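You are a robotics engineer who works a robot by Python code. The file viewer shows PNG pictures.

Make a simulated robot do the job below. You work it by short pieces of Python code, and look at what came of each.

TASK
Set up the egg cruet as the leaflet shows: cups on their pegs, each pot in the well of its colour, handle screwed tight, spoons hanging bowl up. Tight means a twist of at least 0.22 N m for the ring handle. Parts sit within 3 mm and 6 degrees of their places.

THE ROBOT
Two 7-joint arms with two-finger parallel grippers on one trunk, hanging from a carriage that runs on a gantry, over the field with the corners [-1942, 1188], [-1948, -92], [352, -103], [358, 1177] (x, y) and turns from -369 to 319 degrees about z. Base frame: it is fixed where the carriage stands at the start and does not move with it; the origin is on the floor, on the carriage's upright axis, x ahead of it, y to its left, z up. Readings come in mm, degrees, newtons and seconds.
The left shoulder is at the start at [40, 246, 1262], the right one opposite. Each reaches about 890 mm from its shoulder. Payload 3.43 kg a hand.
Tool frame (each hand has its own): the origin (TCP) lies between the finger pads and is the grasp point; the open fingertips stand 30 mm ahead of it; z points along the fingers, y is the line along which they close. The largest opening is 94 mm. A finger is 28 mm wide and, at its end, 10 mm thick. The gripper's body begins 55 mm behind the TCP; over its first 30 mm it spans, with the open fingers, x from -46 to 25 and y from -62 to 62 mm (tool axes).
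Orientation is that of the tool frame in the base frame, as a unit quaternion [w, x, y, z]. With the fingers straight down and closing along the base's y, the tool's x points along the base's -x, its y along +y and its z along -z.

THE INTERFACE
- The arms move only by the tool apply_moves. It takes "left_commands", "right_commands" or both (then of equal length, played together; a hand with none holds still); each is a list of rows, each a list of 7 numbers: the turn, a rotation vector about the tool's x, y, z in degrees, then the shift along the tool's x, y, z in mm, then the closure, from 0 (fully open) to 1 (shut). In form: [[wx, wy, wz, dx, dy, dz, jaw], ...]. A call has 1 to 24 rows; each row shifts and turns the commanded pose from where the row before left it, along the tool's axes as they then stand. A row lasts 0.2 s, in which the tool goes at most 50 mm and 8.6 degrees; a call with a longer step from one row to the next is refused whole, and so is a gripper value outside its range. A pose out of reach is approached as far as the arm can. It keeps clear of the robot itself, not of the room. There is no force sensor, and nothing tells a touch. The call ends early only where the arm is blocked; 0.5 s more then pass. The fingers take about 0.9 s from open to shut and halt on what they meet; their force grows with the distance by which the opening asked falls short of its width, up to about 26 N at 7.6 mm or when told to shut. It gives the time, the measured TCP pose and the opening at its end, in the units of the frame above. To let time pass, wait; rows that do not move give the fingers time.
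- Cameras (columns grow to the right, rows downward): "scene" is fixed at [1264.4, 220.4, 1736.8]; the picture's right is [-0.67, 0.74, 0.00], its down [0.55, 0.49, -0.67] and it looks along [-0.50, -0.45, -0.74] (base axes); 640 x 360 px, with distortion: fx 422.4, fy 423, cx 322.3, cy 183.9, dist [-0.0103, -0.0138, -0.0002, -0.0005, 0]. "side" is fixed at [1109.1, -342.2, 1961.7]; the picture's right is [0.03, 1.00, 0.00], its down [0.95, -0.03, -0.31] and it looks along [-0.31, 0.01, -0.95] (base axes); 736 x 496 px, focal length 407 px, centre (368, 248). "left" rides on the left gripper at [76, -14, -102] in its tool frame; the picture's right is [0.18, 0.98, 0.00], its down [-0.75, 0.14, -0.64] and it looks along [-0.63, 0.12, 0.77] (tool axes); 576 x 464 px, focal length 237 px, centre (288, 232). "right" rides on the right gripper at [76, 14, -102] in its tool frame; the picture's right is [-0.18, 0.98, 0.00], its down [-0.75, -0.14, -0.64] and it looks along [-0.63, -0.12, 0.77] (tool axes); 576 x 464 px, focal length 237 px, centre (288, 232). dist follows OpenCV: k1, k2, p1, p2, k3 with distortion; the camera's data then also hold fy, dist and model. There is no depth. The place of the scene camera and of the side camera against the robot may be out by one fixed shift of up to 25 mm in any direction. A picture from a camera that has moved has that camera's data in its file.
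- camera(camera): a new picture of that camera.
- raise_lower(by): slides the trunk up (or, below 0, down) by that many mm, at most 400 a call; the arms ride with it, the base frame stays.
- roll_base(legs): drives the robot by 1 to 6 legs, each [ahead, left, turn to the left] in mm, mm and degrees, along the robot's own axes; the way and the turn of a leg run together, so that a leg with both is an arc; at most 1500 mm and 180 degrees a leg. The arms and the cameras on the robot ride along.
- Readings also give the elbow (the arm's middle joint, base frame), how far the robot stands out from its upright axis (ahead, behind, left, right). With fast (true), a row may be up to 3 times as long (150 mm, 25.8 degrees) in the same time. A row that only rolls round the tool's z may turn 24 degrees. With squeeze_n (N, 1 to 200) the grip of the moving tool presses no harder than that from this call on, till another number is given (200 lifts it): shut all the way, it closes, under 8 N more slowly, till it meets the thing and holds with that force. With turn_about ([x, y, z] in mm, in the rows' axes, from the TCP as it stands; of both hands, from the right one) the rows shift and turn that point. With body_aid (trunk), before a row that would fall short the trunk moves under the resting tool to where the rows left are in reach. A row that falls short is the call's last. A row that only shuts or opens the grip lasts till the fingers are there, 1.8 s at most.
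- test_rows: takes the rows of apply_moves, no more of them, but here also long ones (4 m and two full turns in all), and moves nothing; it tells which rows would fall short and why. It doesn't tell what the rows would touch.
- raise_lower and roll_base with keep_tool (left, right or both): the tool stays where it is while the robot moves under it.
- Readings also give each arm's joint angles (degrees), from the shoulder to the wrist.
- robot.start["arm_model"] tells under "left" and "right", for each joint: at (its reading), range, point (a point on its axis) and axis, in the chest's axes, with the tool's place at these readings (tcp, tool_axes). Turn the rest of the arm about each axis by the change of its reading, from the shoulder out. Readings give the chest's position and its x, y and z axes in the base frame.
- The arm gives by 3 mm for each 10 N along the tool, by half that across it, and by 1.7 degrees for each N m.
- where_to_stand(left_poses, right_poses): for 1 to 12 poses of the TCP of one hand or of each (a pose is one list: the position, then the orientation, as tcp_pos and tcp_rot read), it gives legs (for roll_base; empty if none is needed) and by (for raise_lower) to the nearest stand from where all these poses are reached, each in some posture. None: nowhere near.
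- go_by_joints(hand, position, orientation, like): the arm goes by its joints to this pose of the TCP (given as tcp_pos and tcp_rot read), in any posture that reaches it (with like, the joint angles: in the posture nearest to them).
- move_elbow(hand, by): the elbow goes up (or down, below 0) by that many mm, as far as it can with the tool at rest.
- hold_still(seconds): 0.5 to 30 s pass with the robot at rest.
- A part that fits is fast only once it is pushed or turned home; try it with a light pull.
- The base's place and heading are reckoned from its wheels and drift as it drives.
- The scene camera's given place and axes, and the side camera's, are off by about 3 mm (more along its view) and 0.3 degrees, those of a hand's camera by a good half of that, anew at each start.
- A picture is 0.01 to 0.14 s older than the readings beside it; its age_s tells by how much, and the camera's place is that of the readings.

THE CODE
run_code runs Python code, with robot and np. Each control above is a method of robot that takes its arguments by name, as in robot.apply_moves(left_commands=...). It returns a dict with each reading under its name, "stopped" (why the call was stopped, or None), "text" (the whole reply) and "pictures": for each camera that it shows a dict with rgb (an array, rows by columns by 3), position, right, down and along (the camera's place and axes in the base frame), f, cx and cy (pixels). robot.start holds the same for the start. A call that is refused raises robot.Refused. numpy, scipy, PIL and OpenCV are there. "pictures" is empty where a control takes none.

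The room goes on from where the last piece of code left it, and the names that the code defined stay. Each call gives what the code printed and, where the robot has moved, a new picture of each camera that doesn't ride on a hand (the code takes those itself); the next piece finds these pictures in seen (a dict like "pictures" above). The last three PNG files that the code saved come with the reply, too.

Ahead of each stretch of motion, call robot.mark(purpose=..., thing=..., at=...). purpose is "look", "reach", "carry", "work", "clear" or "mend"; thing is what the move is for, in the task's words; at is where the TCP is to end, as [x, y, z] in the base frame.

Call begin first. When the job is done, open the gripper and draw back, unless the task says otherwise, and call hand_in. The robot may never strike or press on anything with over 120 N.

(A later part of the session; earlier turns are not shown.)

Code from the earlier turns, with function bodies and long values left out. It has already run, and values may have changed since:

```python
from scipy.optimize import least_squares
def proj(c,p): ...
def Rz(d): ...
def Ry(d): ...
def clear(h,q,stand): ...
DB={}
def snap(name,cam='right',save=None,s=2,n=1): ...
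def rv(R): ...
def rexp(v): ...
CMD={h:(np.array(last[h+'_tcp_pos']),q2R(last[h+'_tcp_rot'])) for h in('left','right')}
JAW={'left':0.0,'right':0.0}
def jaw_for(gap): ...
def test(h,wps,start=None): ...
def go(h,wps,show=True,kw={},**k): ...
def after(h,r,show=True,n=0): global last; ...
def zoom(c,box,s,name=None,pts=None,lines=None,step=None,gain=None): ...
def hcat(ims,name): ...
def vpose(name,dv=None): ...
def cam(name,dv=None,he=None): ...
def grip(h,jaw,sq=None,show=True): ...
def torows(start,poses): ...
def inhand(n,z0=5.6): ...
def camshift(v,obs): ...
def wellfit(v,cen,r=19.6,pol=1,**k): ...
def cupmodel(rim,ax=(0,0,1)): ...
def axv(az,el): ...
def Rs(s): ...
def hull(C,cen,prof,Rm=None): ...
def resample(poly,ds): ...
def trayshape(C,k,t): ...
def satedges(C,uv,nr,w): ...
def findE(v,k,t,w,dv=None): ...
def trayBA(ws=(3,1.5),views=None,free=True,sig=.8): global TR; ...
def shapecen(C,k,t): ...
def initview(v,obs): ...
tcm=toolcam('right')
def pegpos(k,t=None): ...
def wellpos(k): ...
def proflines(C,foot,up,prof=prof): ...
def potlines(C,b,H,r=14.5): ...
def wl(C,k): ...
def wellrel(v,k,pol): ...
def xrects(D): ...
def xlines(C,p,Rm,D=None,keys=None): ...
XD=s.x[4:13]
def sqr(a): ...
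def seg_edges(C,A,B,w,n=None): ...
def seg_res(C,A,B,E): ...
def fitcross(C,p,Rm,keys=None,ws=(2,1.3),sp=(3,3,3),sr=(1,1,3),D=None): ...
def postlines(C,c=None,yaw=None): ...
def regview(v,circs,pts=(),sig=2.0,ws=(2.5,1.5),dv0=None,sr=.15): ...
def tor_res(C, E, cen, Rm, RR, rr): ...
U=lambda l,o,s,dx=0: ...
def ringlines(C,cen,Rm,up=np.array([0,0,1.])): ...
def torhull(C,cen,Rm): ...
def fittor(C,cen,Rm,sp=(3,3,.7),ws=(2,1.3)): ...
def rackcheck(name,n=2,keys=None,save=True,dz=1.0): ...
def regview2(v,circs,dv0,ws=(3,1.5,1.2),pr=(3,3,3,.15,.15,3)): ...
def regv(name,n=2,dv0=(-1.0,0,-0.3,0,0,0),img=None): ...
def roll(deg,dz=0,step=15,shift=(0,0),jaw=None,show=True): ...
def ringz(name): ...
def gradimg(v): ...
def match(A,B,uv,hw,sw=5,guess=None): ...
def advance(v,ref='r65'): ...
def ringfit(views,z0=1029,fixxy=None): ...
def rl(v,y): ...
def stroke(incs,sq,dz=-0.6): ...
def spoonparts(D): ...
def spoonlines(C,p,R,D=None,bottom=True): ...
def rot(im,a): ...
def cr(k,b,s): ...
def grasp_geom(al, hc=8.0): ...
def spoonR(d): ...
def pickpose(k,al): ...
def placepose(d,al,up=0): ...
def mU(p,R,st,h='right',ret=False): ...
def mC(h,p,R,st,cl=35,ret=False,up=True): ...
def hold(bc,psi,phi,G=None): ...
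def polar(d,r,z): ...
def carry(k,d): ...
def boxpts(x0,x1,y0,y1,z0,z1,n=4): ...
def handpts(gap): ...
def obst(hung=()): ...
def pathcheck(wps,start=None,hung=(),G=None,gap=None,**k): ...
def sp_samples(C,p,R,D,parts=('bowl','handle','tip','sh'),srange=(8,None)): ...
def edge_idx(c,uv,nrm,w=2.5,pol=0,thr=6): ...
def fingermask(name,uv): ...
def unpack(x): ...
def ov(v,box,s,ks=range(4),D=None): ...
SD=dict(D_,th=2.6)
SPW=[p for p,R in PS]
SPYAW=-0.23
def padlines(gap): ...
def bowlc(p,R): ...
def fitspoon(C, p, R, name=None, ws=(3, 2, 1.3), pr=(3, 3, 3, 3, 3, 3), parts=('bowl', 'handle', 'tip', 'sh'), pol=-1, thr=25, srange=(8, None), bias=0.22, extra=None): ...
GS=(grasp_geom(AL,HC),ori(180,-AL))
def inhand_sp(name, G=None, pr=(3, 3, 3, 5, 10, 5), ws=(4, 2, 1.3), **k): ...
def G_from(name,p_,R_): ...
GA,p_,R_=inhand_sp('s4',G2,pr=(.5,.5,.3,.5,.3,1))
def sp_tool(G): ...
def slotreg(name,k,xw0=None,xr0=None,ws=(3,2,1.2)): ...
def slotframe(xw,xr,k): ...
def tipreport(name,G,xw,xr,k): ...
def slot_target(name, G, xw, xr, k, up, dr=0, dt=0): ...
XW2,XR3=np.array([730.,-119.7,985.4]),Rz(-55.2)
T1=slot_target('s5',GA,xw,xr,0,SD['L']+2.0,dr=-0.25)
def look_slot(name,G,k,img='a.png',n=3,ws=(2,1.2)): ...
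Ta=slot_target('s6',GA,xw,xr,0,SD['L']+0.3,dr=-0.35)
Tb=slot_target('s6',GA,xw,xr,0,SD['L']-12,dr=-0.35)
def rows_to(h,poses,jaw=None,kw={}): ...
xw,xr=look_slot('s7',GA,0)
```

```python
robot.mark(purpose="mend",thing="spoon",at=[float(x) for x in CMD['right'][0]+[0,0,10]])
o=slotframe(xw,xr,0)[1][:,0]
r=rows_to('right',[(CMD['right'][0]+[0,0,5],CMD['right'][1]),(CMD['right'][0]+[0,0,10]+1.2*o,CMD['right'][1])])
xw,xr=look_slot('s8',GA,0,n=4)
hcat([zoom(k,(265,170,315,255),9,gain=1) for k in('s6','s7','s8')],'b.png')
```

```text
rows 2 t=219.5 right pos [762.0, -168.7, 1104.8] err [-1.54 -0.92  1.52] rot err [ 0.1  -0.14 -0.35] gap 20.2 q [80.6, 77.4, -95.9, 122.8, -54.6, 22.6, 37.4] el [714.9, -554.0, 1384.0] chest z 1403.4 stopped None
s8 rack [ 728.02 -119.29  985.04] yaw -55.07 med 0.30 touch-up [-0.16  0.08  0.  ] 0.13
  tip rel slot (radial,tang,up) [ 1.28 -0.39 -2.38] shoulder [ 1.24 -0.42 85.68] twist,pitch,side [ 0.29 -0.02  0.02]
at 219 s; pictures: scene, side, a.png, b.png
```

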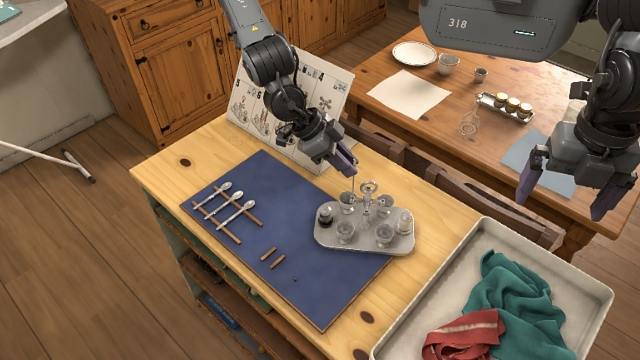

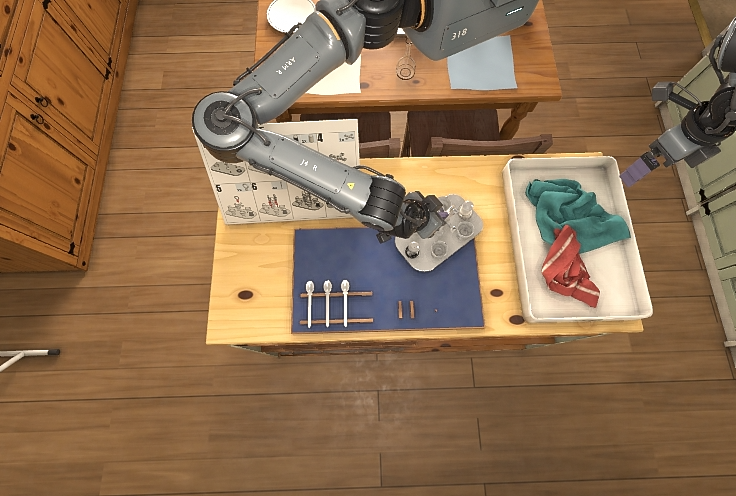

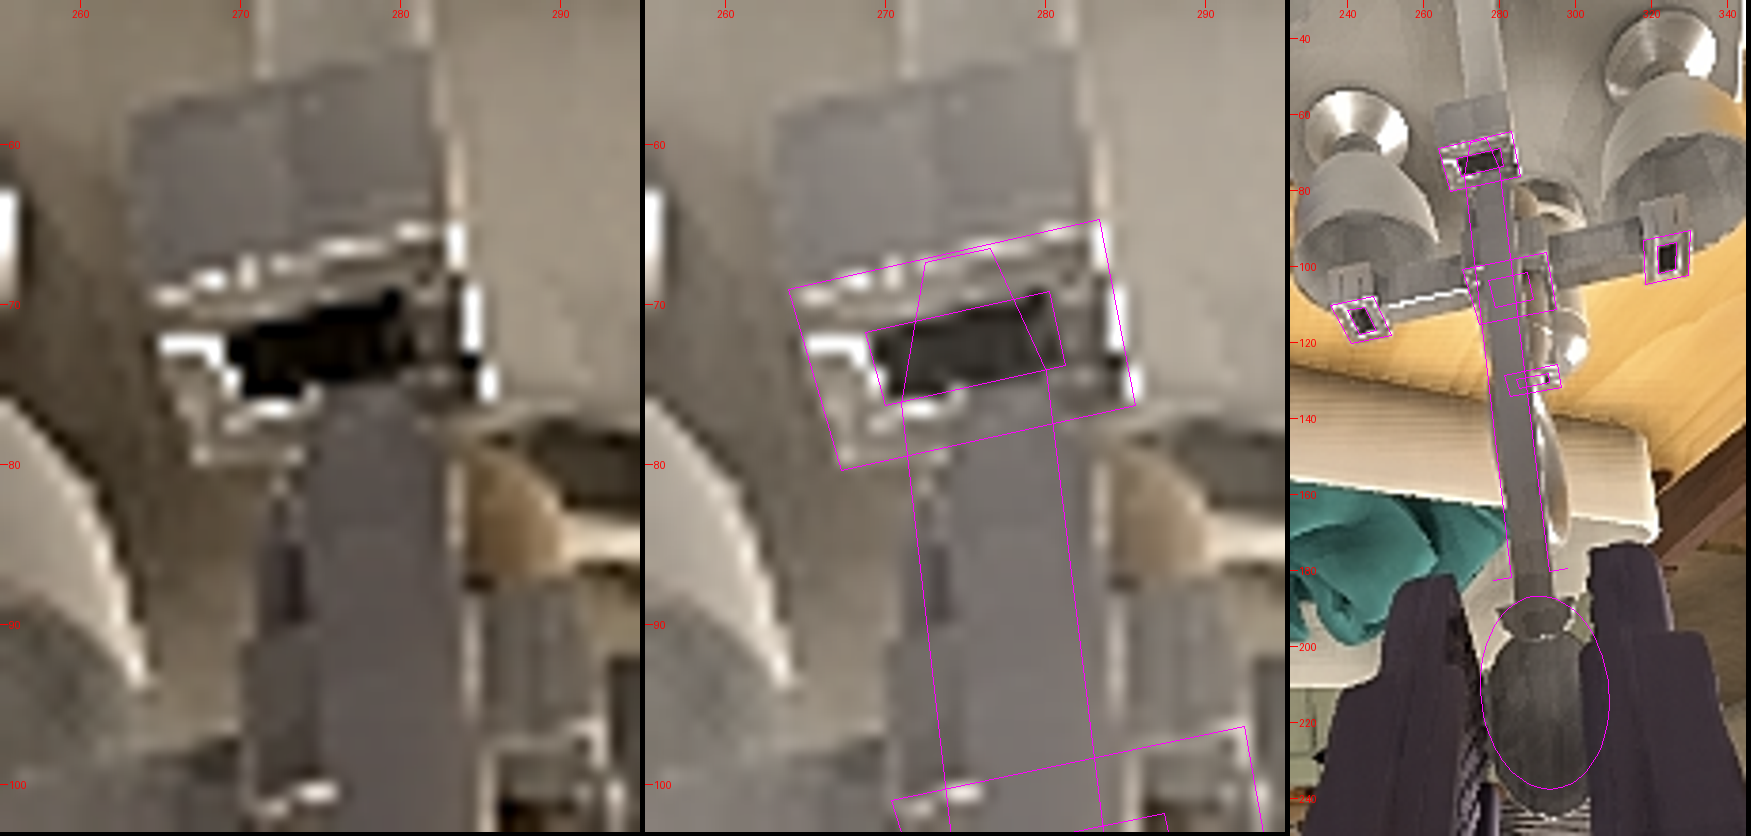

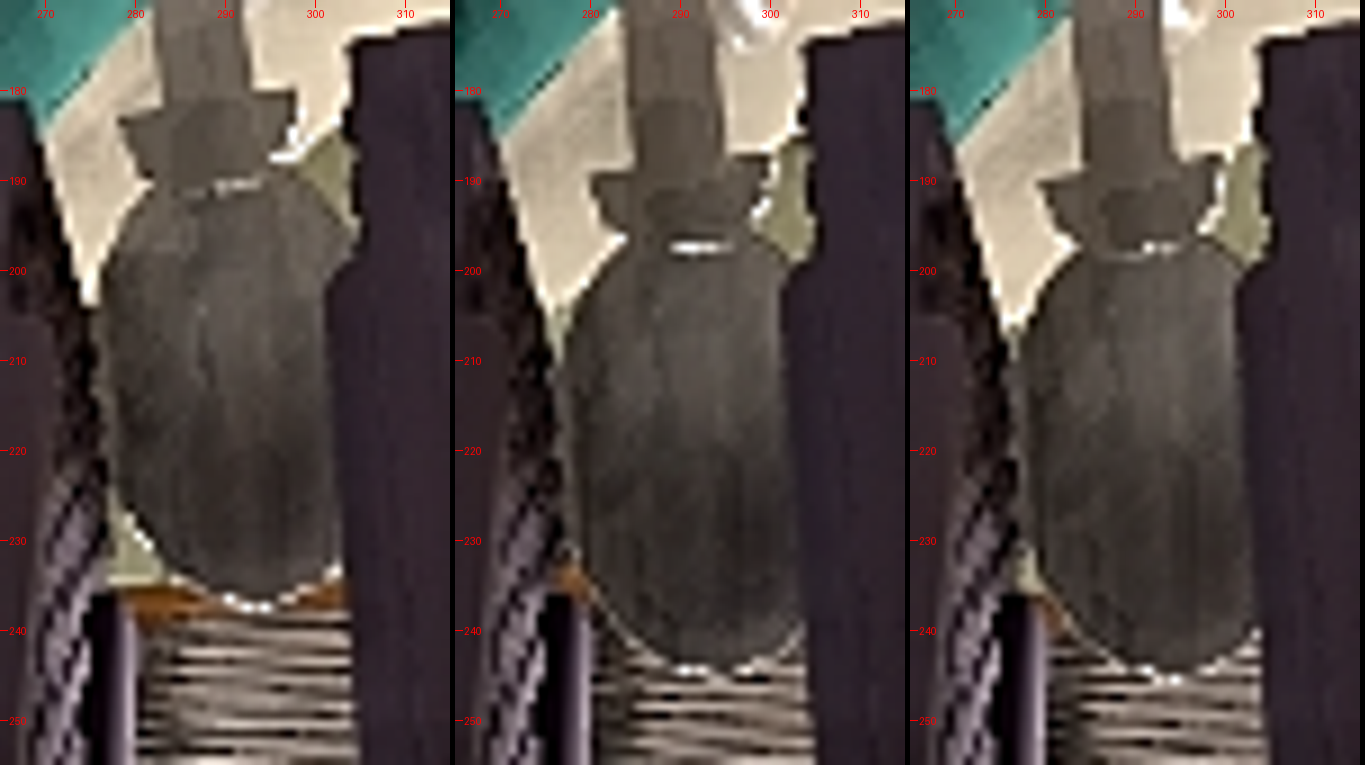

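```python
def profile(name,u0,u1,v0,v1):
    a=DB[name]['rgb'][v0:v1,u0:u1].astype(float).mean(2);print(name,'cols',list(range(u0,u1)))
    for v,row in zip(range(v0,v1),a): print(v,' '.join('%3d'%x for x in row))
profile('s4',269,281,62,73);profile('s5',269,281,62,73);profile('s6',269,281,62,73);profile('s7',274,287,68,79);profile('s8',271,284,70,81)
```

```text
s4 cols [269, 270, 271, 272, 273, 274, 275, 276, 277, 278, 279, 280]
62  65  63  69  54  58  60  63  62  63  69  69  69
63  65  64  57  51  56  57  61  61  62  64  64  67
64  64  63  57  50  60  59  58  59  67  70  70  72
65  68  67  59  51  54  52  52  51  64  69  70  75
66  53  51  41  36  44  42 124 123  50  66  69  73
67  45  51  32 137 254 255 254 255  53  59  80  85
68  50  39  38 254 250 245 245 251 223  50  69  82
69  62  52 122 254 245 241 242 245 252 169  61  84
70  65  44 115 252 244 242 241 242 247 253  59  77
71  61  51 250 249 244 242 242 241 242 250 221  71
72  66  47 255 245 243 243 243 242 242 245 252  64
s5 cols [269, 270, 271, 272, 273, 274, 275, 276, 277, 278, 279, 280]
62 128 124 170 125 131 136 136 139 143 127 255 255
63 133 131 123 147 133 134 137 140 142 139 115 255
64 135 123 104 143 135 136 137 142 128 131 115 255
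65 129 109 105 123 124 138 141 127 133 131 114 255
66 117 108 106 132 123 139 141 130 133 131 113 255
67 119 109 103 100 139 134 145 130 134 132 122 255
68 111  96  91  88 125 126 120 118 134 138 112 112
69 108  97  89 127 126 124 124 122 124 129 124 104
70 108  91  84 136 127 124 124 125 122 126 128 105
71 109  88  95 131 125 125 123 124 123 118 130 109
72 114 107 135 130 124 125 123 124 123 121 119 103
s6 cols [269, 270, 271, 272, 273, 274, 275, 276, 277, 278, 279, 280]
62 144 147 151 127 131 135 141 144 150 130 146 153
63 149 156 153 157 180 144  96  78  44  36 107 166
64 173 123 110  78  39  41  39  44  43  70 110 109
65  44  43  43  49  54  53  60  63  57  75  89 106
66  61  73  56  57  58  55  65  68  55  80  79 140
67  59  69  52  54  52  50  53  63  48  73  66 115
68  41  95  69  72  89  98  97 106 101  89 107 105
69  62  68  67  78 100  85  83 109 137  81  87  83
70  62 249 179 118 123 122 143 140 140  78  74  78
71 112 115 110 126 144 130 128 127 127 118 144 165
72 113 117 119 127 131 130 128 127 125 107 255 197
s7 cols [274, 275, 276, 277, 278, 279, 280, 281, 282, 283, 284, 285, 286]
68 132 130 134 115 123 130 167 123  84  72  28  39 109
69 146 158 132 108 126  29  34  34  36  39  38  55 102
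70  79  32  43  35  41  43  47  47  48  48  50  53  81
71 193  47  49  44  47  48  48  48  49  51  48  72  75
72 131  52  47  54  55  43  41  57  51  50  44  59  50
73 167  61  37  86  71  76  89  88  63  70  52 125 127
74 112 160  56  59  97  86  85  77 109 100 102 109 115
75  88 139 205  77  90  96 109 110 138  93 103  95 112
76 160 108 113  84 118 120 119 119 121 128 124  59 255
77 107 108 113 112 110 110 116 117 120 126 109  86 255
78 119 124 115 111 114 116 116 118 120 123 121  93 255
s8 cols [271, 272, 273, 274, 275, 276, 277, 278, 279, 280, 281, 282, 283]
70 175 147 118  72  35  36  38  31  45  93  99 102  82
71  38  36  41  46  49  50  50  50  77  80 109 102  80
72  58  53  52  52  54  49  57  47  76  53 122  98  92
73  61  54  51  49  51  48  58  44  57  53  85  90  68
74  57  47  65  56  39  39  59  70  74 124 115 144 100
75  51  50  47 177 100 103 115 120 121 103  94  96  82
76 232 253 167 149 105 109 112 127 120 112  92  86 101
77 113 116 118  99 110 126 117 114 110 109 132 115 133
78 123 115 116 107 114 115 114 116 109 109 106 113 120
79 129 139 171  94 113 116 115 115 110 111 106 102 115
80 103 122  94 106 112 112 113 113 115 111 110 101 153
at 219 s; pictures: none, as the robot has not moved
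```

```python
def inhand2(name,G,tipuv,pr=(3,1,.4,.7,3,3),shift=0,ws=(3,1.5),show=True,sig_tip=.3):
    C=dict(tcm,rgb=DB[name]['rgb']);p,R=sp_tool(G);p=p+R@[shift,0,0]
    D=dict(SD,th=0.);y=np.zeros(6);b=np.array([SD['sb'],0,0]);pr=np.array(pr,float)
    def T(y):
        Rn=R@rexp(np.radians(y[3:]));return p+R@(b+y[:3])-Rn@b,Rn
    parts=('bowl','handle','sh');sr=(4,45)
    for w in ws:
        uv,n,lab=sp_samples(C,*T(y),D,parts,sr);E,ok=edge_idx(C,uv,n,w,0,20);ok&=~fingermask(name,uv)
        wt=np.where(lab=='h',1.0,np.where(lab=='s',.35,.6))
        def f(y):
            pp,RR=T(y);uv,n,_=sp_samples(C,pp,RR,D,parts,sr)
            o=[(((E-uv)*n).sum(1)/wt)[ok],y/pr]
            if tipuv is not None: o.append((proj(C,pp+RR@[SD['L'],0,0])-tipuv)/sig_tip*2)
            return np.concatenate(o)
        s=least_squares(f,y,loss='soft_l1',f_scale=1.);y=s.x
    p_,R_=T(y);bt=bowlc(p_,R_)
    if show: print(name,'d(axial,side,face,roll,pitch,yaw)',y+[shift,0,0,0,0,0],'bowl',bt,'tip',p_+R_@[SD['L'],0,-1.3],'n',ok.sum())
    return (-R_.T@bt,R_.T)
print(proj(tcm,sp_tool(GA)[0]+sp_tool(GA)[1]@[SD['L'],0,0]))
GG={}
for nm,tu,sh in (('s5',(275.0,67.8),0),('s6',(275.0,67.9),0),('s7',(279.6,73.0),-4.5),('s8',(277.5,74.7),-4.8)):
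    GG[nm]=inhand2(nm,GA,np.array(tu),shift=sh);xw,xr=slotreg(nm,0);tipreport(nm,GG[nm],xw,xr,0)
hcat([zoom(k,(260,60,315,250),5,lines=spoonlines(tcm,*sp_tool(GG[k]),bottom=False)) for k in GG],'a.png')
```

```text
[274.56  66.96]
s5 d(axial,side,face,roll,pitch,yaw) [ 0.25  0.21 -0.29 -0.    0.38 -0.16] bowl [-7.71 -0.31 24.36] tip [ 60.58   0.8  109.22] n 60
s5 rack [ 730.04 -119.5   985.25] yaw -55.36 med 0.34 touch-up [-0.07 -0.15 -0.  ] 0.13
  tip rel slot (radial,tang,up) [ 0.89  0.58 16.07] shoulder [  1.43   0.74 104.13] twist,pitch,side [-1.34  0.36 -0.1 ]
s6 d(axial,side,face,roll,pitch,yaw) [ 0.13  0.43 -0.13 -0.03  0.44 -0.29] bowl [-7.67 -0.53 24.16] tip [ 60.53   0.83 109.1 ] n 61
s6 rack [ 728.65 -119.1   985.31] yaw -55.20 med 0.39 touch-up [-0.15 -0.14 -0.  ] 0.19
  tip rel slot (radial,tang,up) [-1.7  -0.51  0.89] shoulder [-1.03 -0.05 88.95] twist,pitch,side [ 0.24  0.44 -0.3 ]
s7 d(axial,side,face,roll,pitch,yaw) [-4.59 -0.03 -0.14  0.08  0.6  -1.56] bowl [-10.71  -0.11  20.54] tip [ 57.22   3.67 105.63] n 58
s7 rack [ 729.16 -118.61  985.31] yaw -55.21 med 0.39 touch-up [-0.25 -0.11 -0.  ] 0.20
  tip rel slot (radial,tang,up) [-1.33  1.1   0.99] shoulder [ 0.74  2.61 89.01] twist,pitch,side [ 0.21  1.35 -0.98]
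s8 d(axial,side,face,roll,pitch,yaw) [-4.95  0.07 -0.02 -0.11  1.03 -0.7 ] bowl [-10.85  -0.22  20.19] tip [ 56.47   1.93 105.81] n 49
s8 rack [ 728.03 -119.37  985.12] yaw -55.09 med 0.33 touch-up [-0.12  0.09  0.  ] 0.13
  tip rel slot (radial,tang,up) [-0.73 -1.63  2.53] shoulder [ 0.82 -0.59 90.57] twist,pitch,side [ 0.17  1.01 -0.68]
at 219 s; pictures: a.png
```

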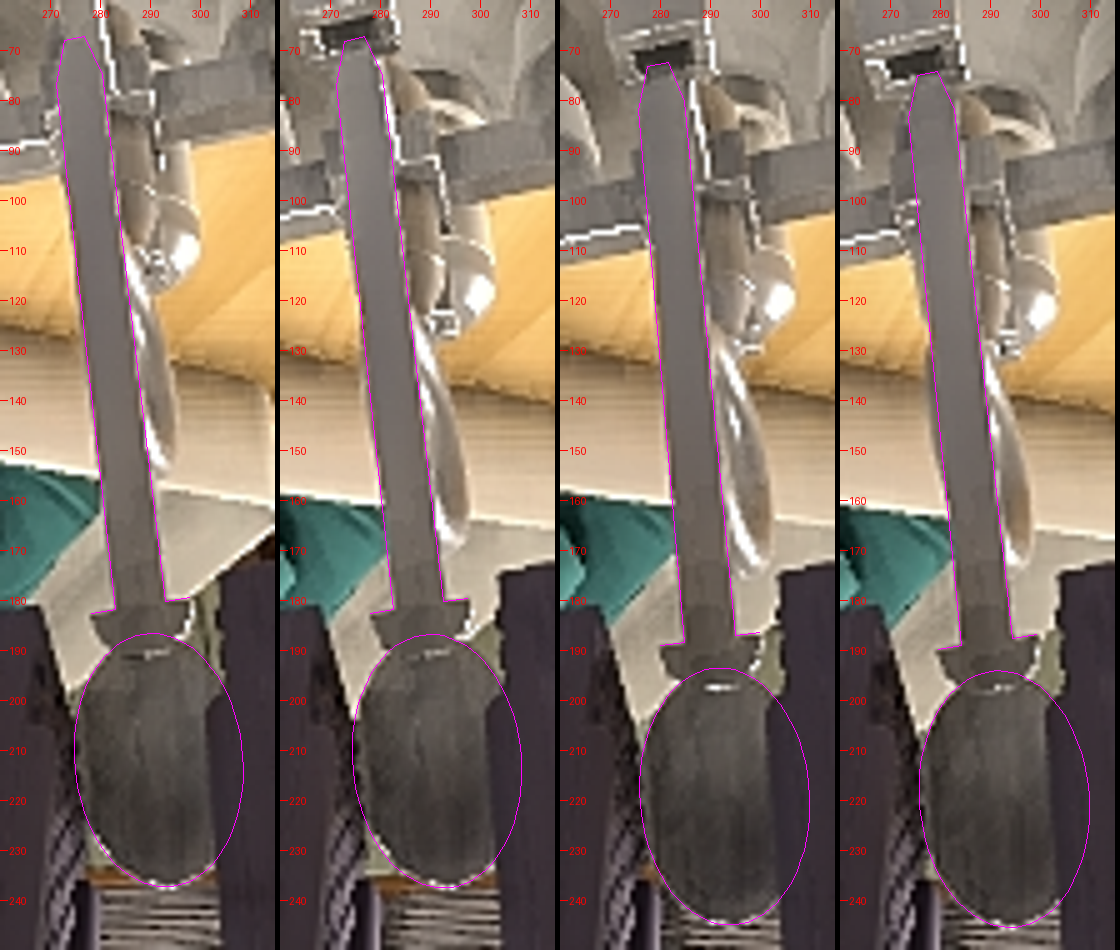

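```python
GB=GG['s8'];xw,xr=slotreg('s8',0)
T=slot_target('s8',GB,xw,xr,0,SD['L']+2.3,dr=1.0)
print(T[0]-CMD['right'][0],np.degrees(rv(T[1]@CMD['right'][1].T)))
r=rows_to('right',[T])
xw,xr=look_slot('s9',GB,0,n=4);profile('s9',271,284,70,81)
```

```text
s8 rack [ 728.03 -119.37  985.12] yaw -55.09 med 0.33 touch-up [-0.12  0.09  0.  ] 0.13
[0.06 0.45 0.18] [-0.43 -1.13  0.17]
rows 1 t=220.0 right pos [763.1, -167.3, 1105.0] err [-0.49  0.02  1.54] rot err [ 0.03 -0.15  0.17] gap 20.2 q [80.9, 77.0, -95.8, 123.2, -55.1, 21.6, 37.1] el [713.5, -552.2, 1382.5] chest z 1403.7 stopped None
s9 rack [ 729.05 -118.77  983.68] yaw -55.16 med 0.36 touch-up [-0.04 -0.13 -0.  ] 0.19
  tip rel slot (radial,tang,up) [0.92 0.41 3.07] shoulder [ 0.93  0.44 91.13] twist,pitch,side [-0.35  0.01 -0.02]
s9 cols [271, 272, 273, 274, 275, 276, 277, 278, 279, 280, 281, 282, 283]
70 117 114 119 133 136 146 164 117  82  61  41  37  67
71 128 147 137 129  83  29  32  28  31  34  33  62  53
72  60  84  30  38  38  45  45  40  42  43  41  56  62
73 255  84  35  46  46  46  44  37  40  42  40  55  47
74 135 208  32  42  40  36  61  60  70  32  34  43  33
75 101 255  37  58  57 122 112 114 116  79  32 109 117
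76 100 255  40  42  83 121 107 109 113 126  98  99 101
77 148 148 181 124 174 114 115 118 120 125 109  87  84
78 134 112 125 115 113 119 121 120 120 117 118 128 213
79 116 121 124 113 118 117 117 117 117 116 113  91 255
80 129 127 149 114 116 116 116 116 115 117 113  87 255
at 220 s; pictures: scene, side, a.png
```

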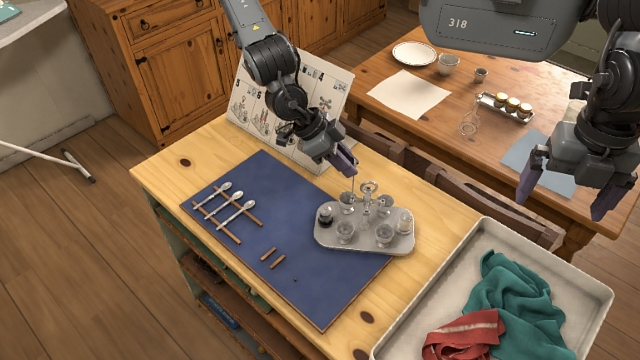

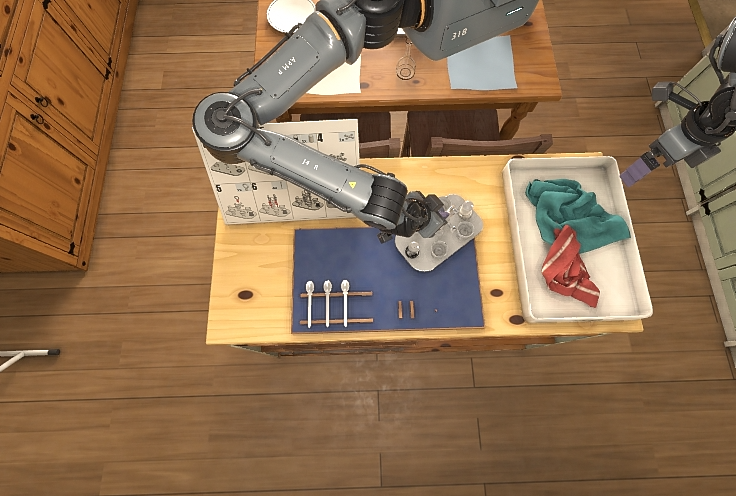

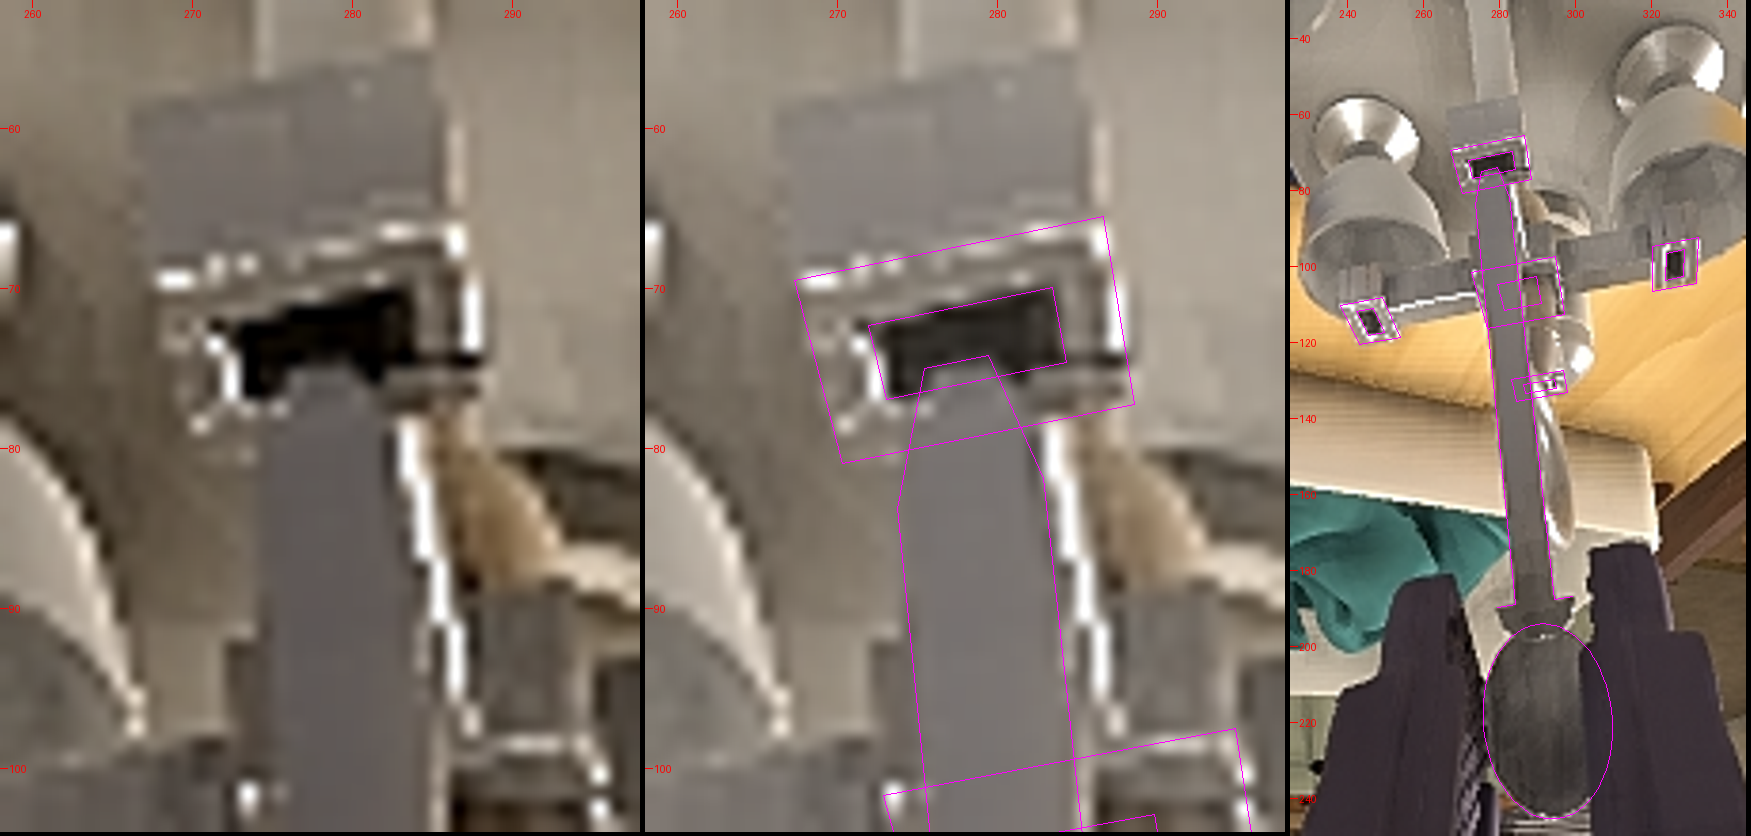

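```python
robot.mark(purpose="carry",thing="spoon",at=[float(x) for x in CMD['right'][0]-[0,0,90]])
p,R=CMD['right'];t_=slotframe(xw,xr,0)[1][:,1]
r=rows_to('right',[(p-[0,0,2.2]-.3*t_,R),(p-[0,0,4.5]-.3*t_,R)])
xw,xr=look_slot('s10',GB,0,n=4)
```

```text
rows 2 t=220.7 right pos [760.8, -168.5, 1101.7] err [-2.55 -1.    2.74] rot err [ 0.1  -0.02  0.14] gap 20.2 q [80.4, 77.0, -96.0, 123.0, -54.7, 21.3, 36.7] el [717.7, -552.8, 1386.1] chest z 1403.7 stopped None
s10 rack [ 728.3  -118.64  984.7 ] yaw -55.29 med 0.33 touch-up [-0.12 -0.11 -0.  ] 0.23
  tip rel slot (radial,tang,up) [ 1.1  -0.69 -0.67] shoulder [ 1.23 -0.62 87.39] twist,pitch,side [-0.49  0.08 -0.04]
at 221 s; pictures: scene, side, a.png
```

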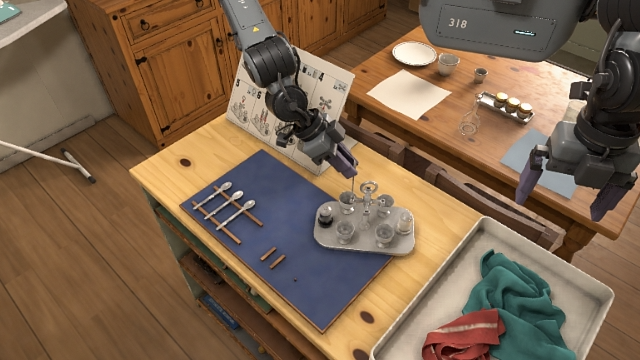

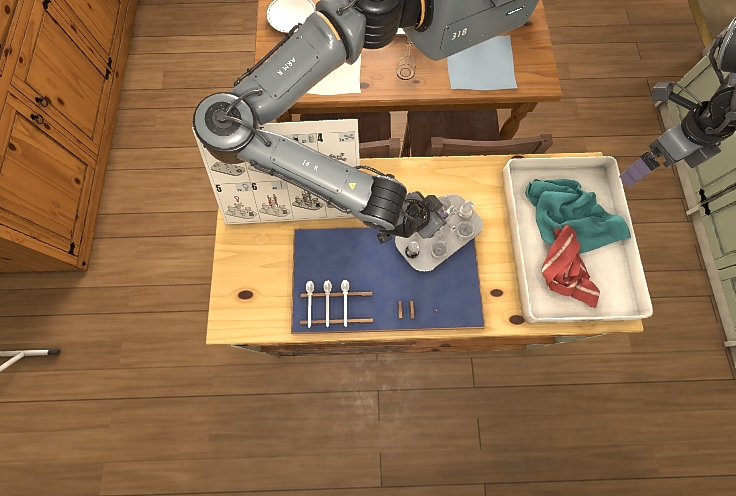

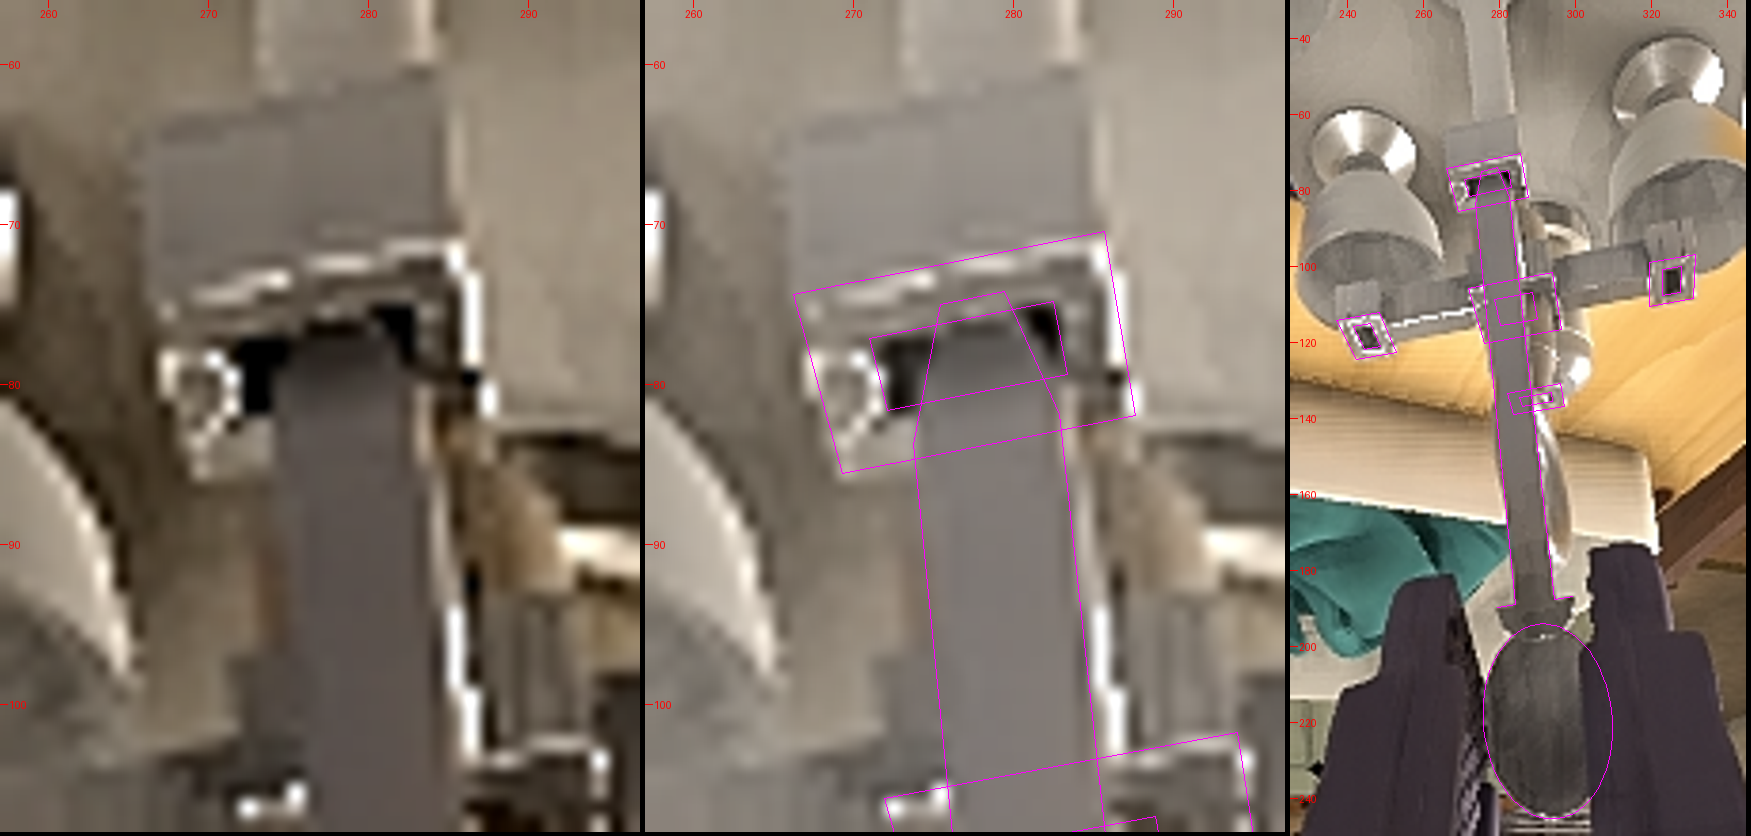

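```python
p,R=CMD['right'];F=slotframe(xw,xr,0)[1];cx=F@[-0.2,0.3,0]
r=rows_to('right',[(p+cx-[0,0,z],R) for z in (2.5,5.5,9)])
xw,xr=look_slot('s11',GB,0)
ez=r['right_tcp_pos'][2]-CMD['right'][0][2];up=tipreport('s11',GB,xw,xr,0)[1][2]
if ez<4.5 and up<80.5:
    T=slot_target('s11',GB,xw,xr,0,18,dr=0.6)
    r=go('right',[T],v=14)
    xw,xr=look_slot('s12',GB,0,img='b.png')
```

```text
rows 3 t=221.7 right pos [763.0, -167.2, 1092.9] err [-0.48 -0.04  2.94] rot err [0.   0.03 0.18] gap 20.2 q [79.3, 76.5, -96.5, 122.2, -53.9, 20.7, 35.9] el [716.4, -553.7, 1378.8] chest z 1403.7 stopped None
s11 rack [ 728.9  -119.72  985.3 ] yaw -55.08 med 0.40 touch-up [-0.07 -0.17 -0.  ] 0.15
  tip rel slot (radial,tang,up) [  0.12   0.22 -10.25] shoulder [ 0.19  0.35 77.81] twist,pitch,side [-0.3   0.04 -0.09]
  tip rel slot (radial,tang,up) [  0.12   0.22 -10.25] shoulder [ 0.19  0.35 77.81] twist,pitch,side [-0.3   0.04 -0.09]
rows 6 t=223.1 right pos [762.9, -168.5, 1033.2] err [-0.38 -0.73  3.03] rot err [0.26 0.19 0.  ] gap 20.2 q [77.3, 73.2, -104.8, 117.3, -46.1, 17.8, 31.6] el [729.0, -541.2, 1363.2] chest z 1399.9 stopped None
s12 rack [ 728.98 -119.15  985.51] yaw -54.71 med 0.38 touch-up [ 0.15  0.   -0.  ] 0.03
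  tip rel slot (radial,tang,up) [  0.73  -0.54 -70.41] shoulder [ 0.95 -0.58 17.65] twist,pitch,side [0.48 0.14 0.03]
at 223 s; pictures: scene, side, a.png, b.png
```

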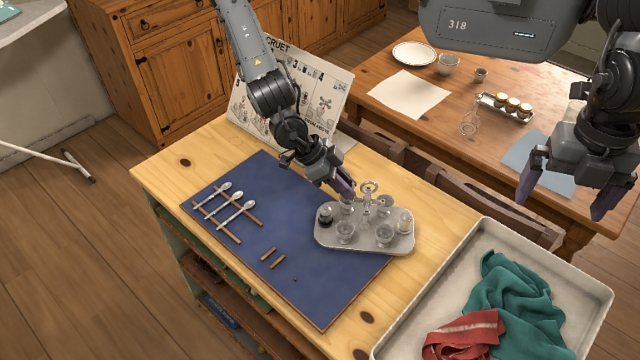

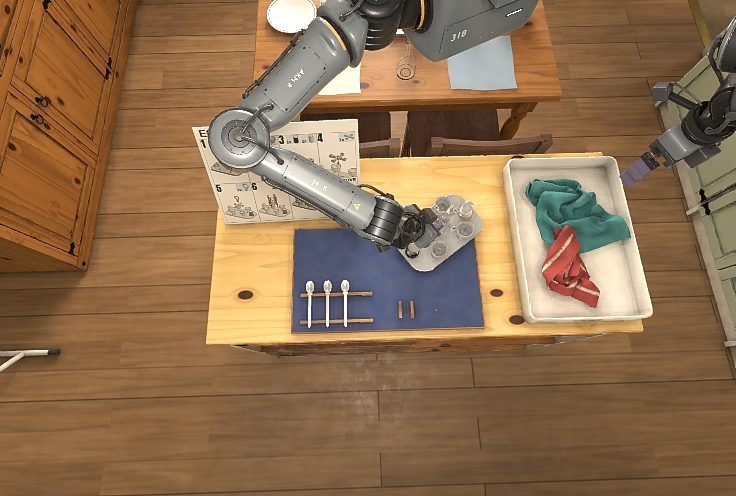

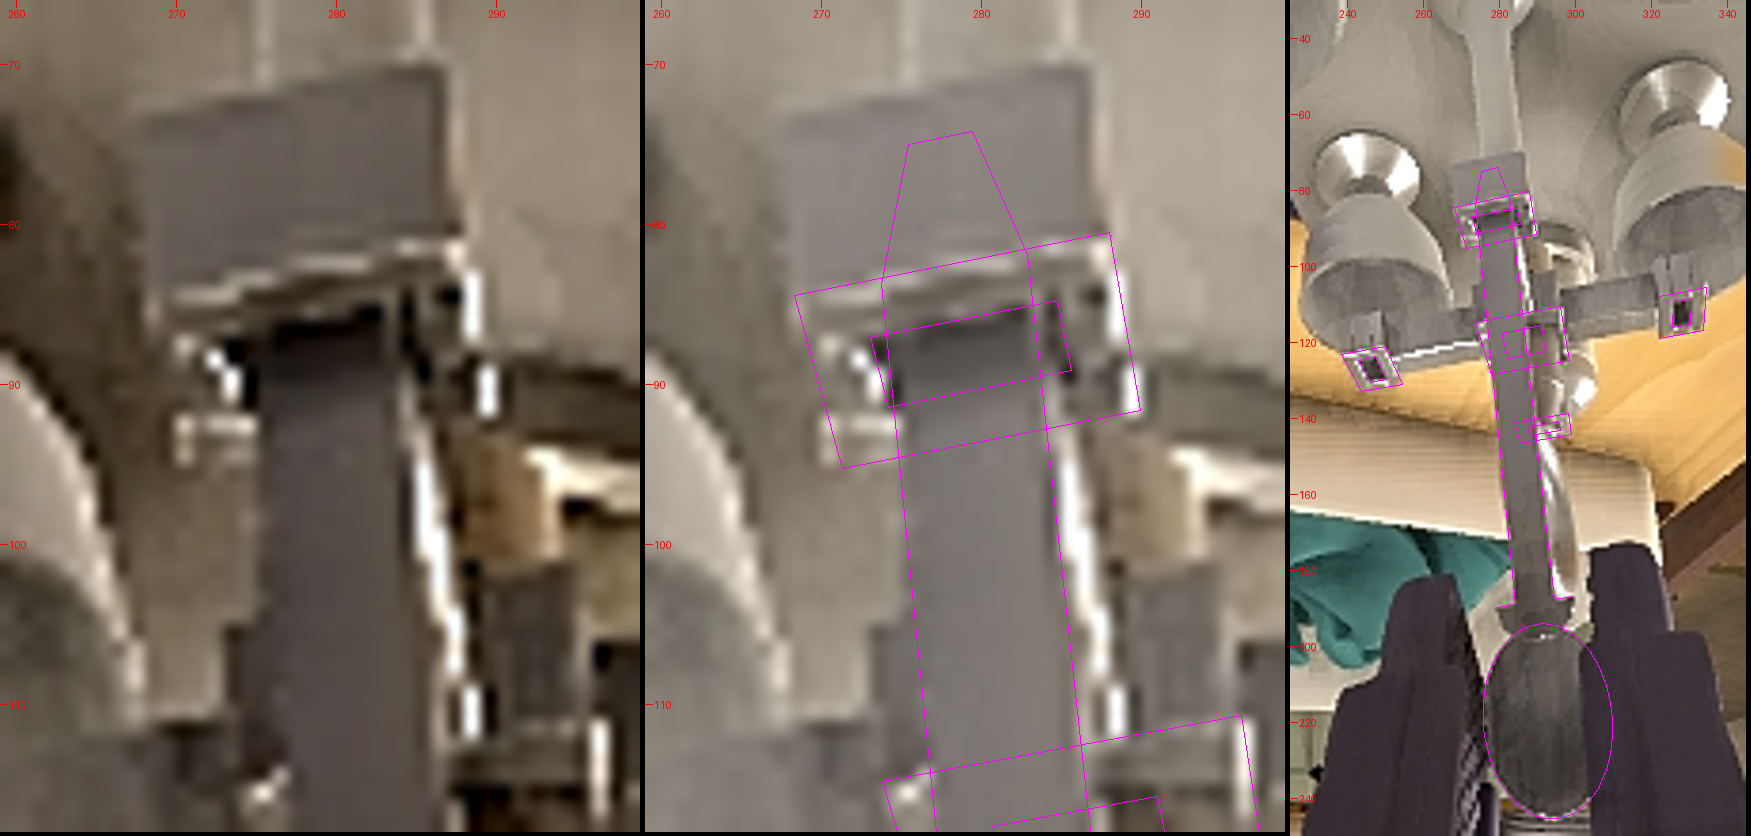

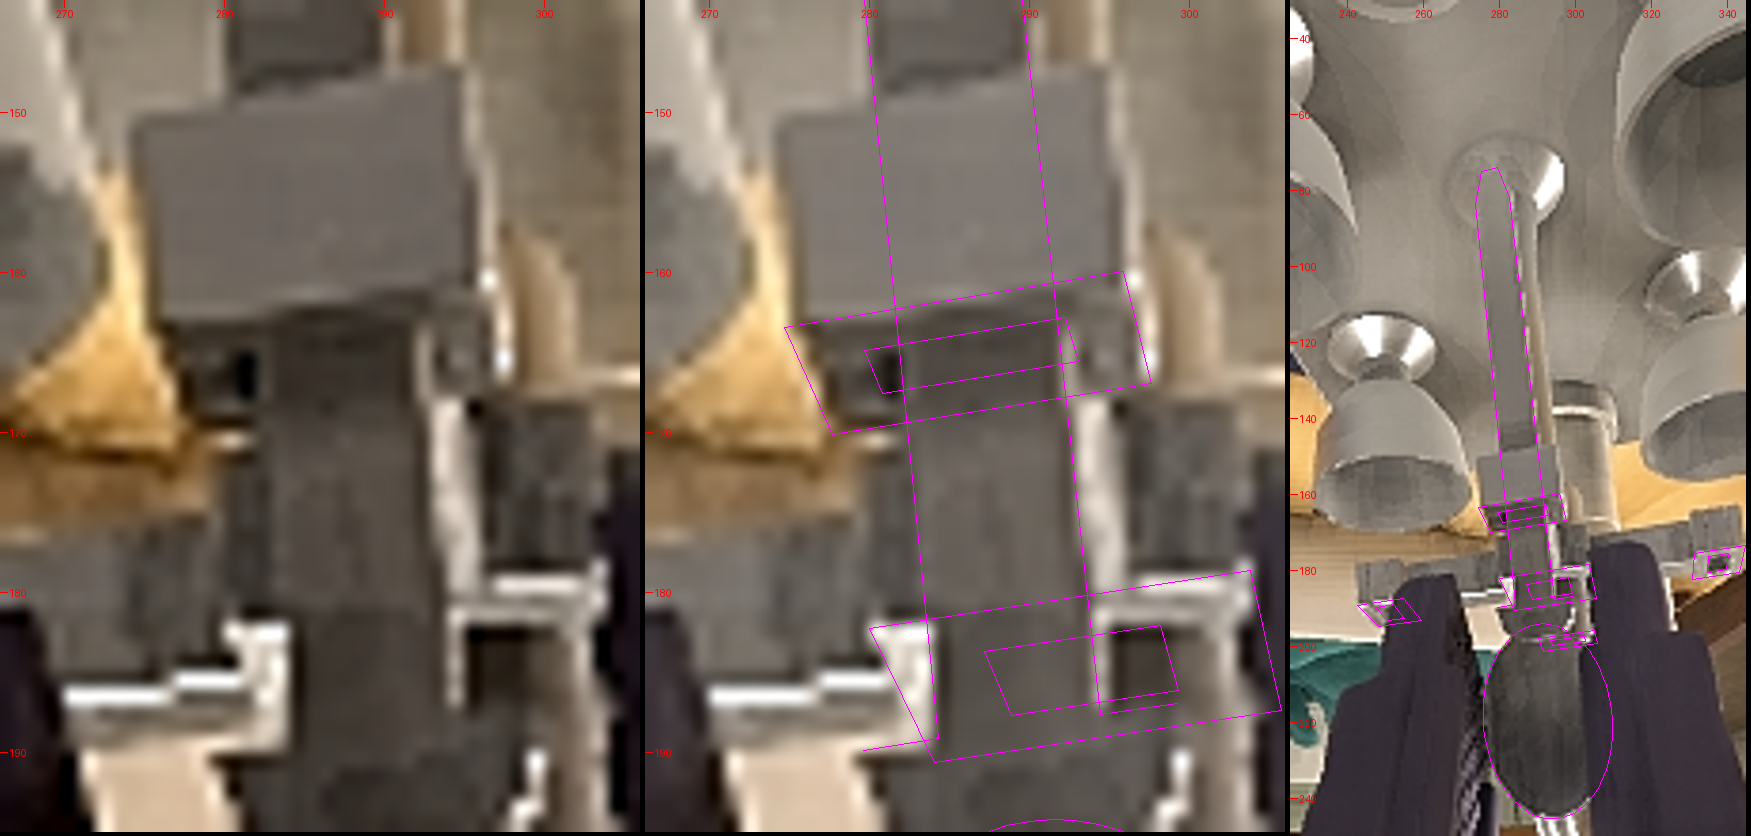

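```python
T=slot_target('s12',GB,xw,xr,0,0.4,dr=0.6)
print(T[0]-CMD['right'][0])
r=go('right',[T],v=8)
snap('s13','right',n=2)
robot.mark(purpose="clear",thing="spoon",at=[float(x) for x in CMD['right'][0]])
if r['right_tcp_pos'][2]-CMD['right'][0][2]<5.5:
    r=grip('right',jaw_for(38))
snap('s14','right',n=3)
hcat([zoom(k,(235,60,350,255),5,gain=1) for k in ('s13','s14')],'a.png')
```

```text
[  0.4    0.79 -17.19]
rows 4 t=224.2 right pos [763.2, -166.8, 1016.9] err [-0.49  0.18  3.93] rot err [-0.05 -0.14 -0.01] gap 20.2 q [75.5, 71.6, -105.4, 115.3, -45.0, 17.0, 30.0] el [733.0, -534.9, 1356.5] chest z 1399.9 stopped None
rows 1 t=224.9 right pos [763.2, -166.9, 1016.8] err [-0.49  0.08  3.83] rot err [-0.05 -0.14 -0.01] gap 38.3 q [75.5, 71.6, -105.4, 115.3, -45.0, 17.0, 30.0] el [733.0, -534.9, 1356.5] chest z 1399.9 stopped None
at 225 s; pictures: scene, side, a.png
```

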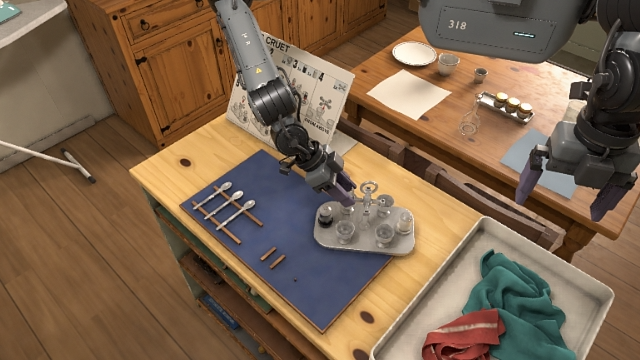

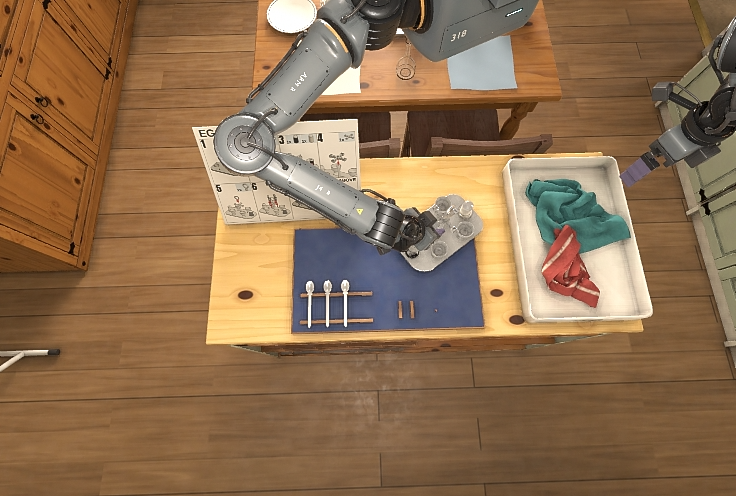

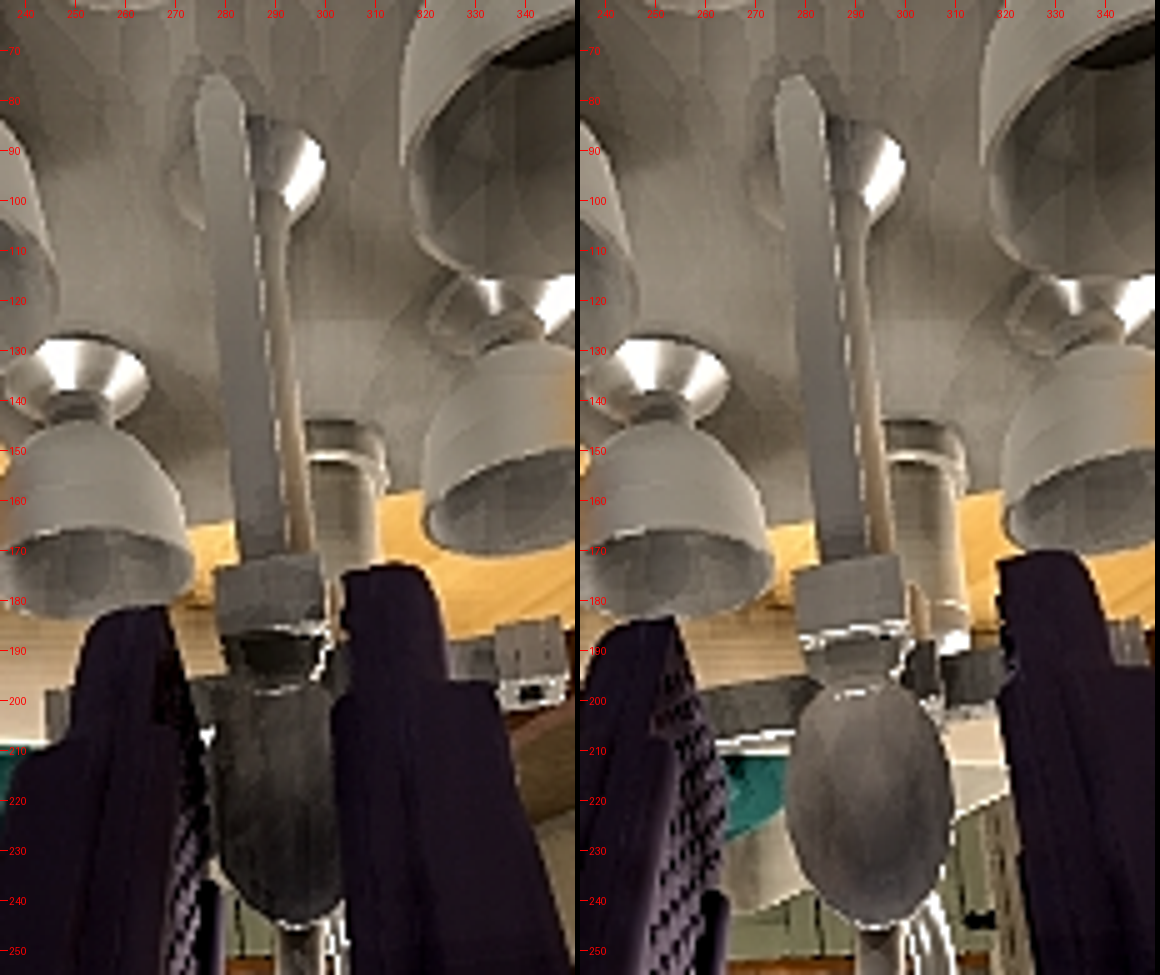

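```python
OFFP=np.array([2.0,-0.3,-2.7])
def grasp_cmd(k): 
    p,R=hold(bowlc(SPW[k],Rz(SPYAW)),SPYAW,0);return p+OFFP,R
def slerp(Ra,Rb,t): return Ra@rexp(t*rv(Ra.T@Rb))
p,R=CMD['right'];o=Rz(-55)@[1,0,0];g=grasp_cmd(2);j=jaw_for(38)
W=[(p+35*o+[0,0,14],R,j),(np.array([838,-325,1005.]),slerp(R,g[1],.6),j),(g[0]+[0,0,28],g[1],j)]
print(pathcheck(W,hung=(-55,),blend=25),test('right',W))
robot.mark(purpose="reach",thing="spoon",at=[float(x) for x in g[0]])
r=go('right',W,blend=25)
def look_spoon(name,k,img='a.png'):
    snap(name,'right',n=3);C=cam(name)
    p_,R_,y,info=fitspoon(C,SPW[k],Rz(SPYAW),name,pr=(3,3,1,.2,.1,.5))
    tp,tR=vpose(name);print(name,y,info['med'],'bowl centre in tool',tR.T@(bowlc(p_,R_)-tp),'want',GS[1].T@-GS[0])
    if img: zoom(name,(210,40,390,250),4,img,lines=spoonlines(C,p_,R_,bottom=False))
    return p_,R_
p_,R_=look_spoon('s15',2)
print(clear('right',np.array(r['right_joint angles']),(343.7,-98.7,r['chest position'][2],24.85)))
```

```text
(16, {('hand', 'ring'): (27, 0), ('hand', 'post'): (31, 0), ('hand', 'rack'): (18, 0), ('hand', 'sp-55'): (7, 0), ('hand', 'mat'): (26, 15)}) every row is in reach
rows 16 t=228.5 right pos [864.7, -389.1, 930.0] err [-0.93 -0.24  2.3 ] rot err [0.1  0.2  0.02] gap 38.3 q [52.7, 80.1, -126.5, 113.0, 41.0, -47.5, -89.2] el [674.1, -578.7, 1340.7] chest z 1404.3 stopped None
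s15 [ 0.74  0.33 -0.48  0.   -0.   -0.12] 0.18 bowl centre in tool [-29.18  -0.41  41.84] want [-7.68 -0.   23.68]
62.577022510255205
at 228 s; pictures: scene, side, a.png
```

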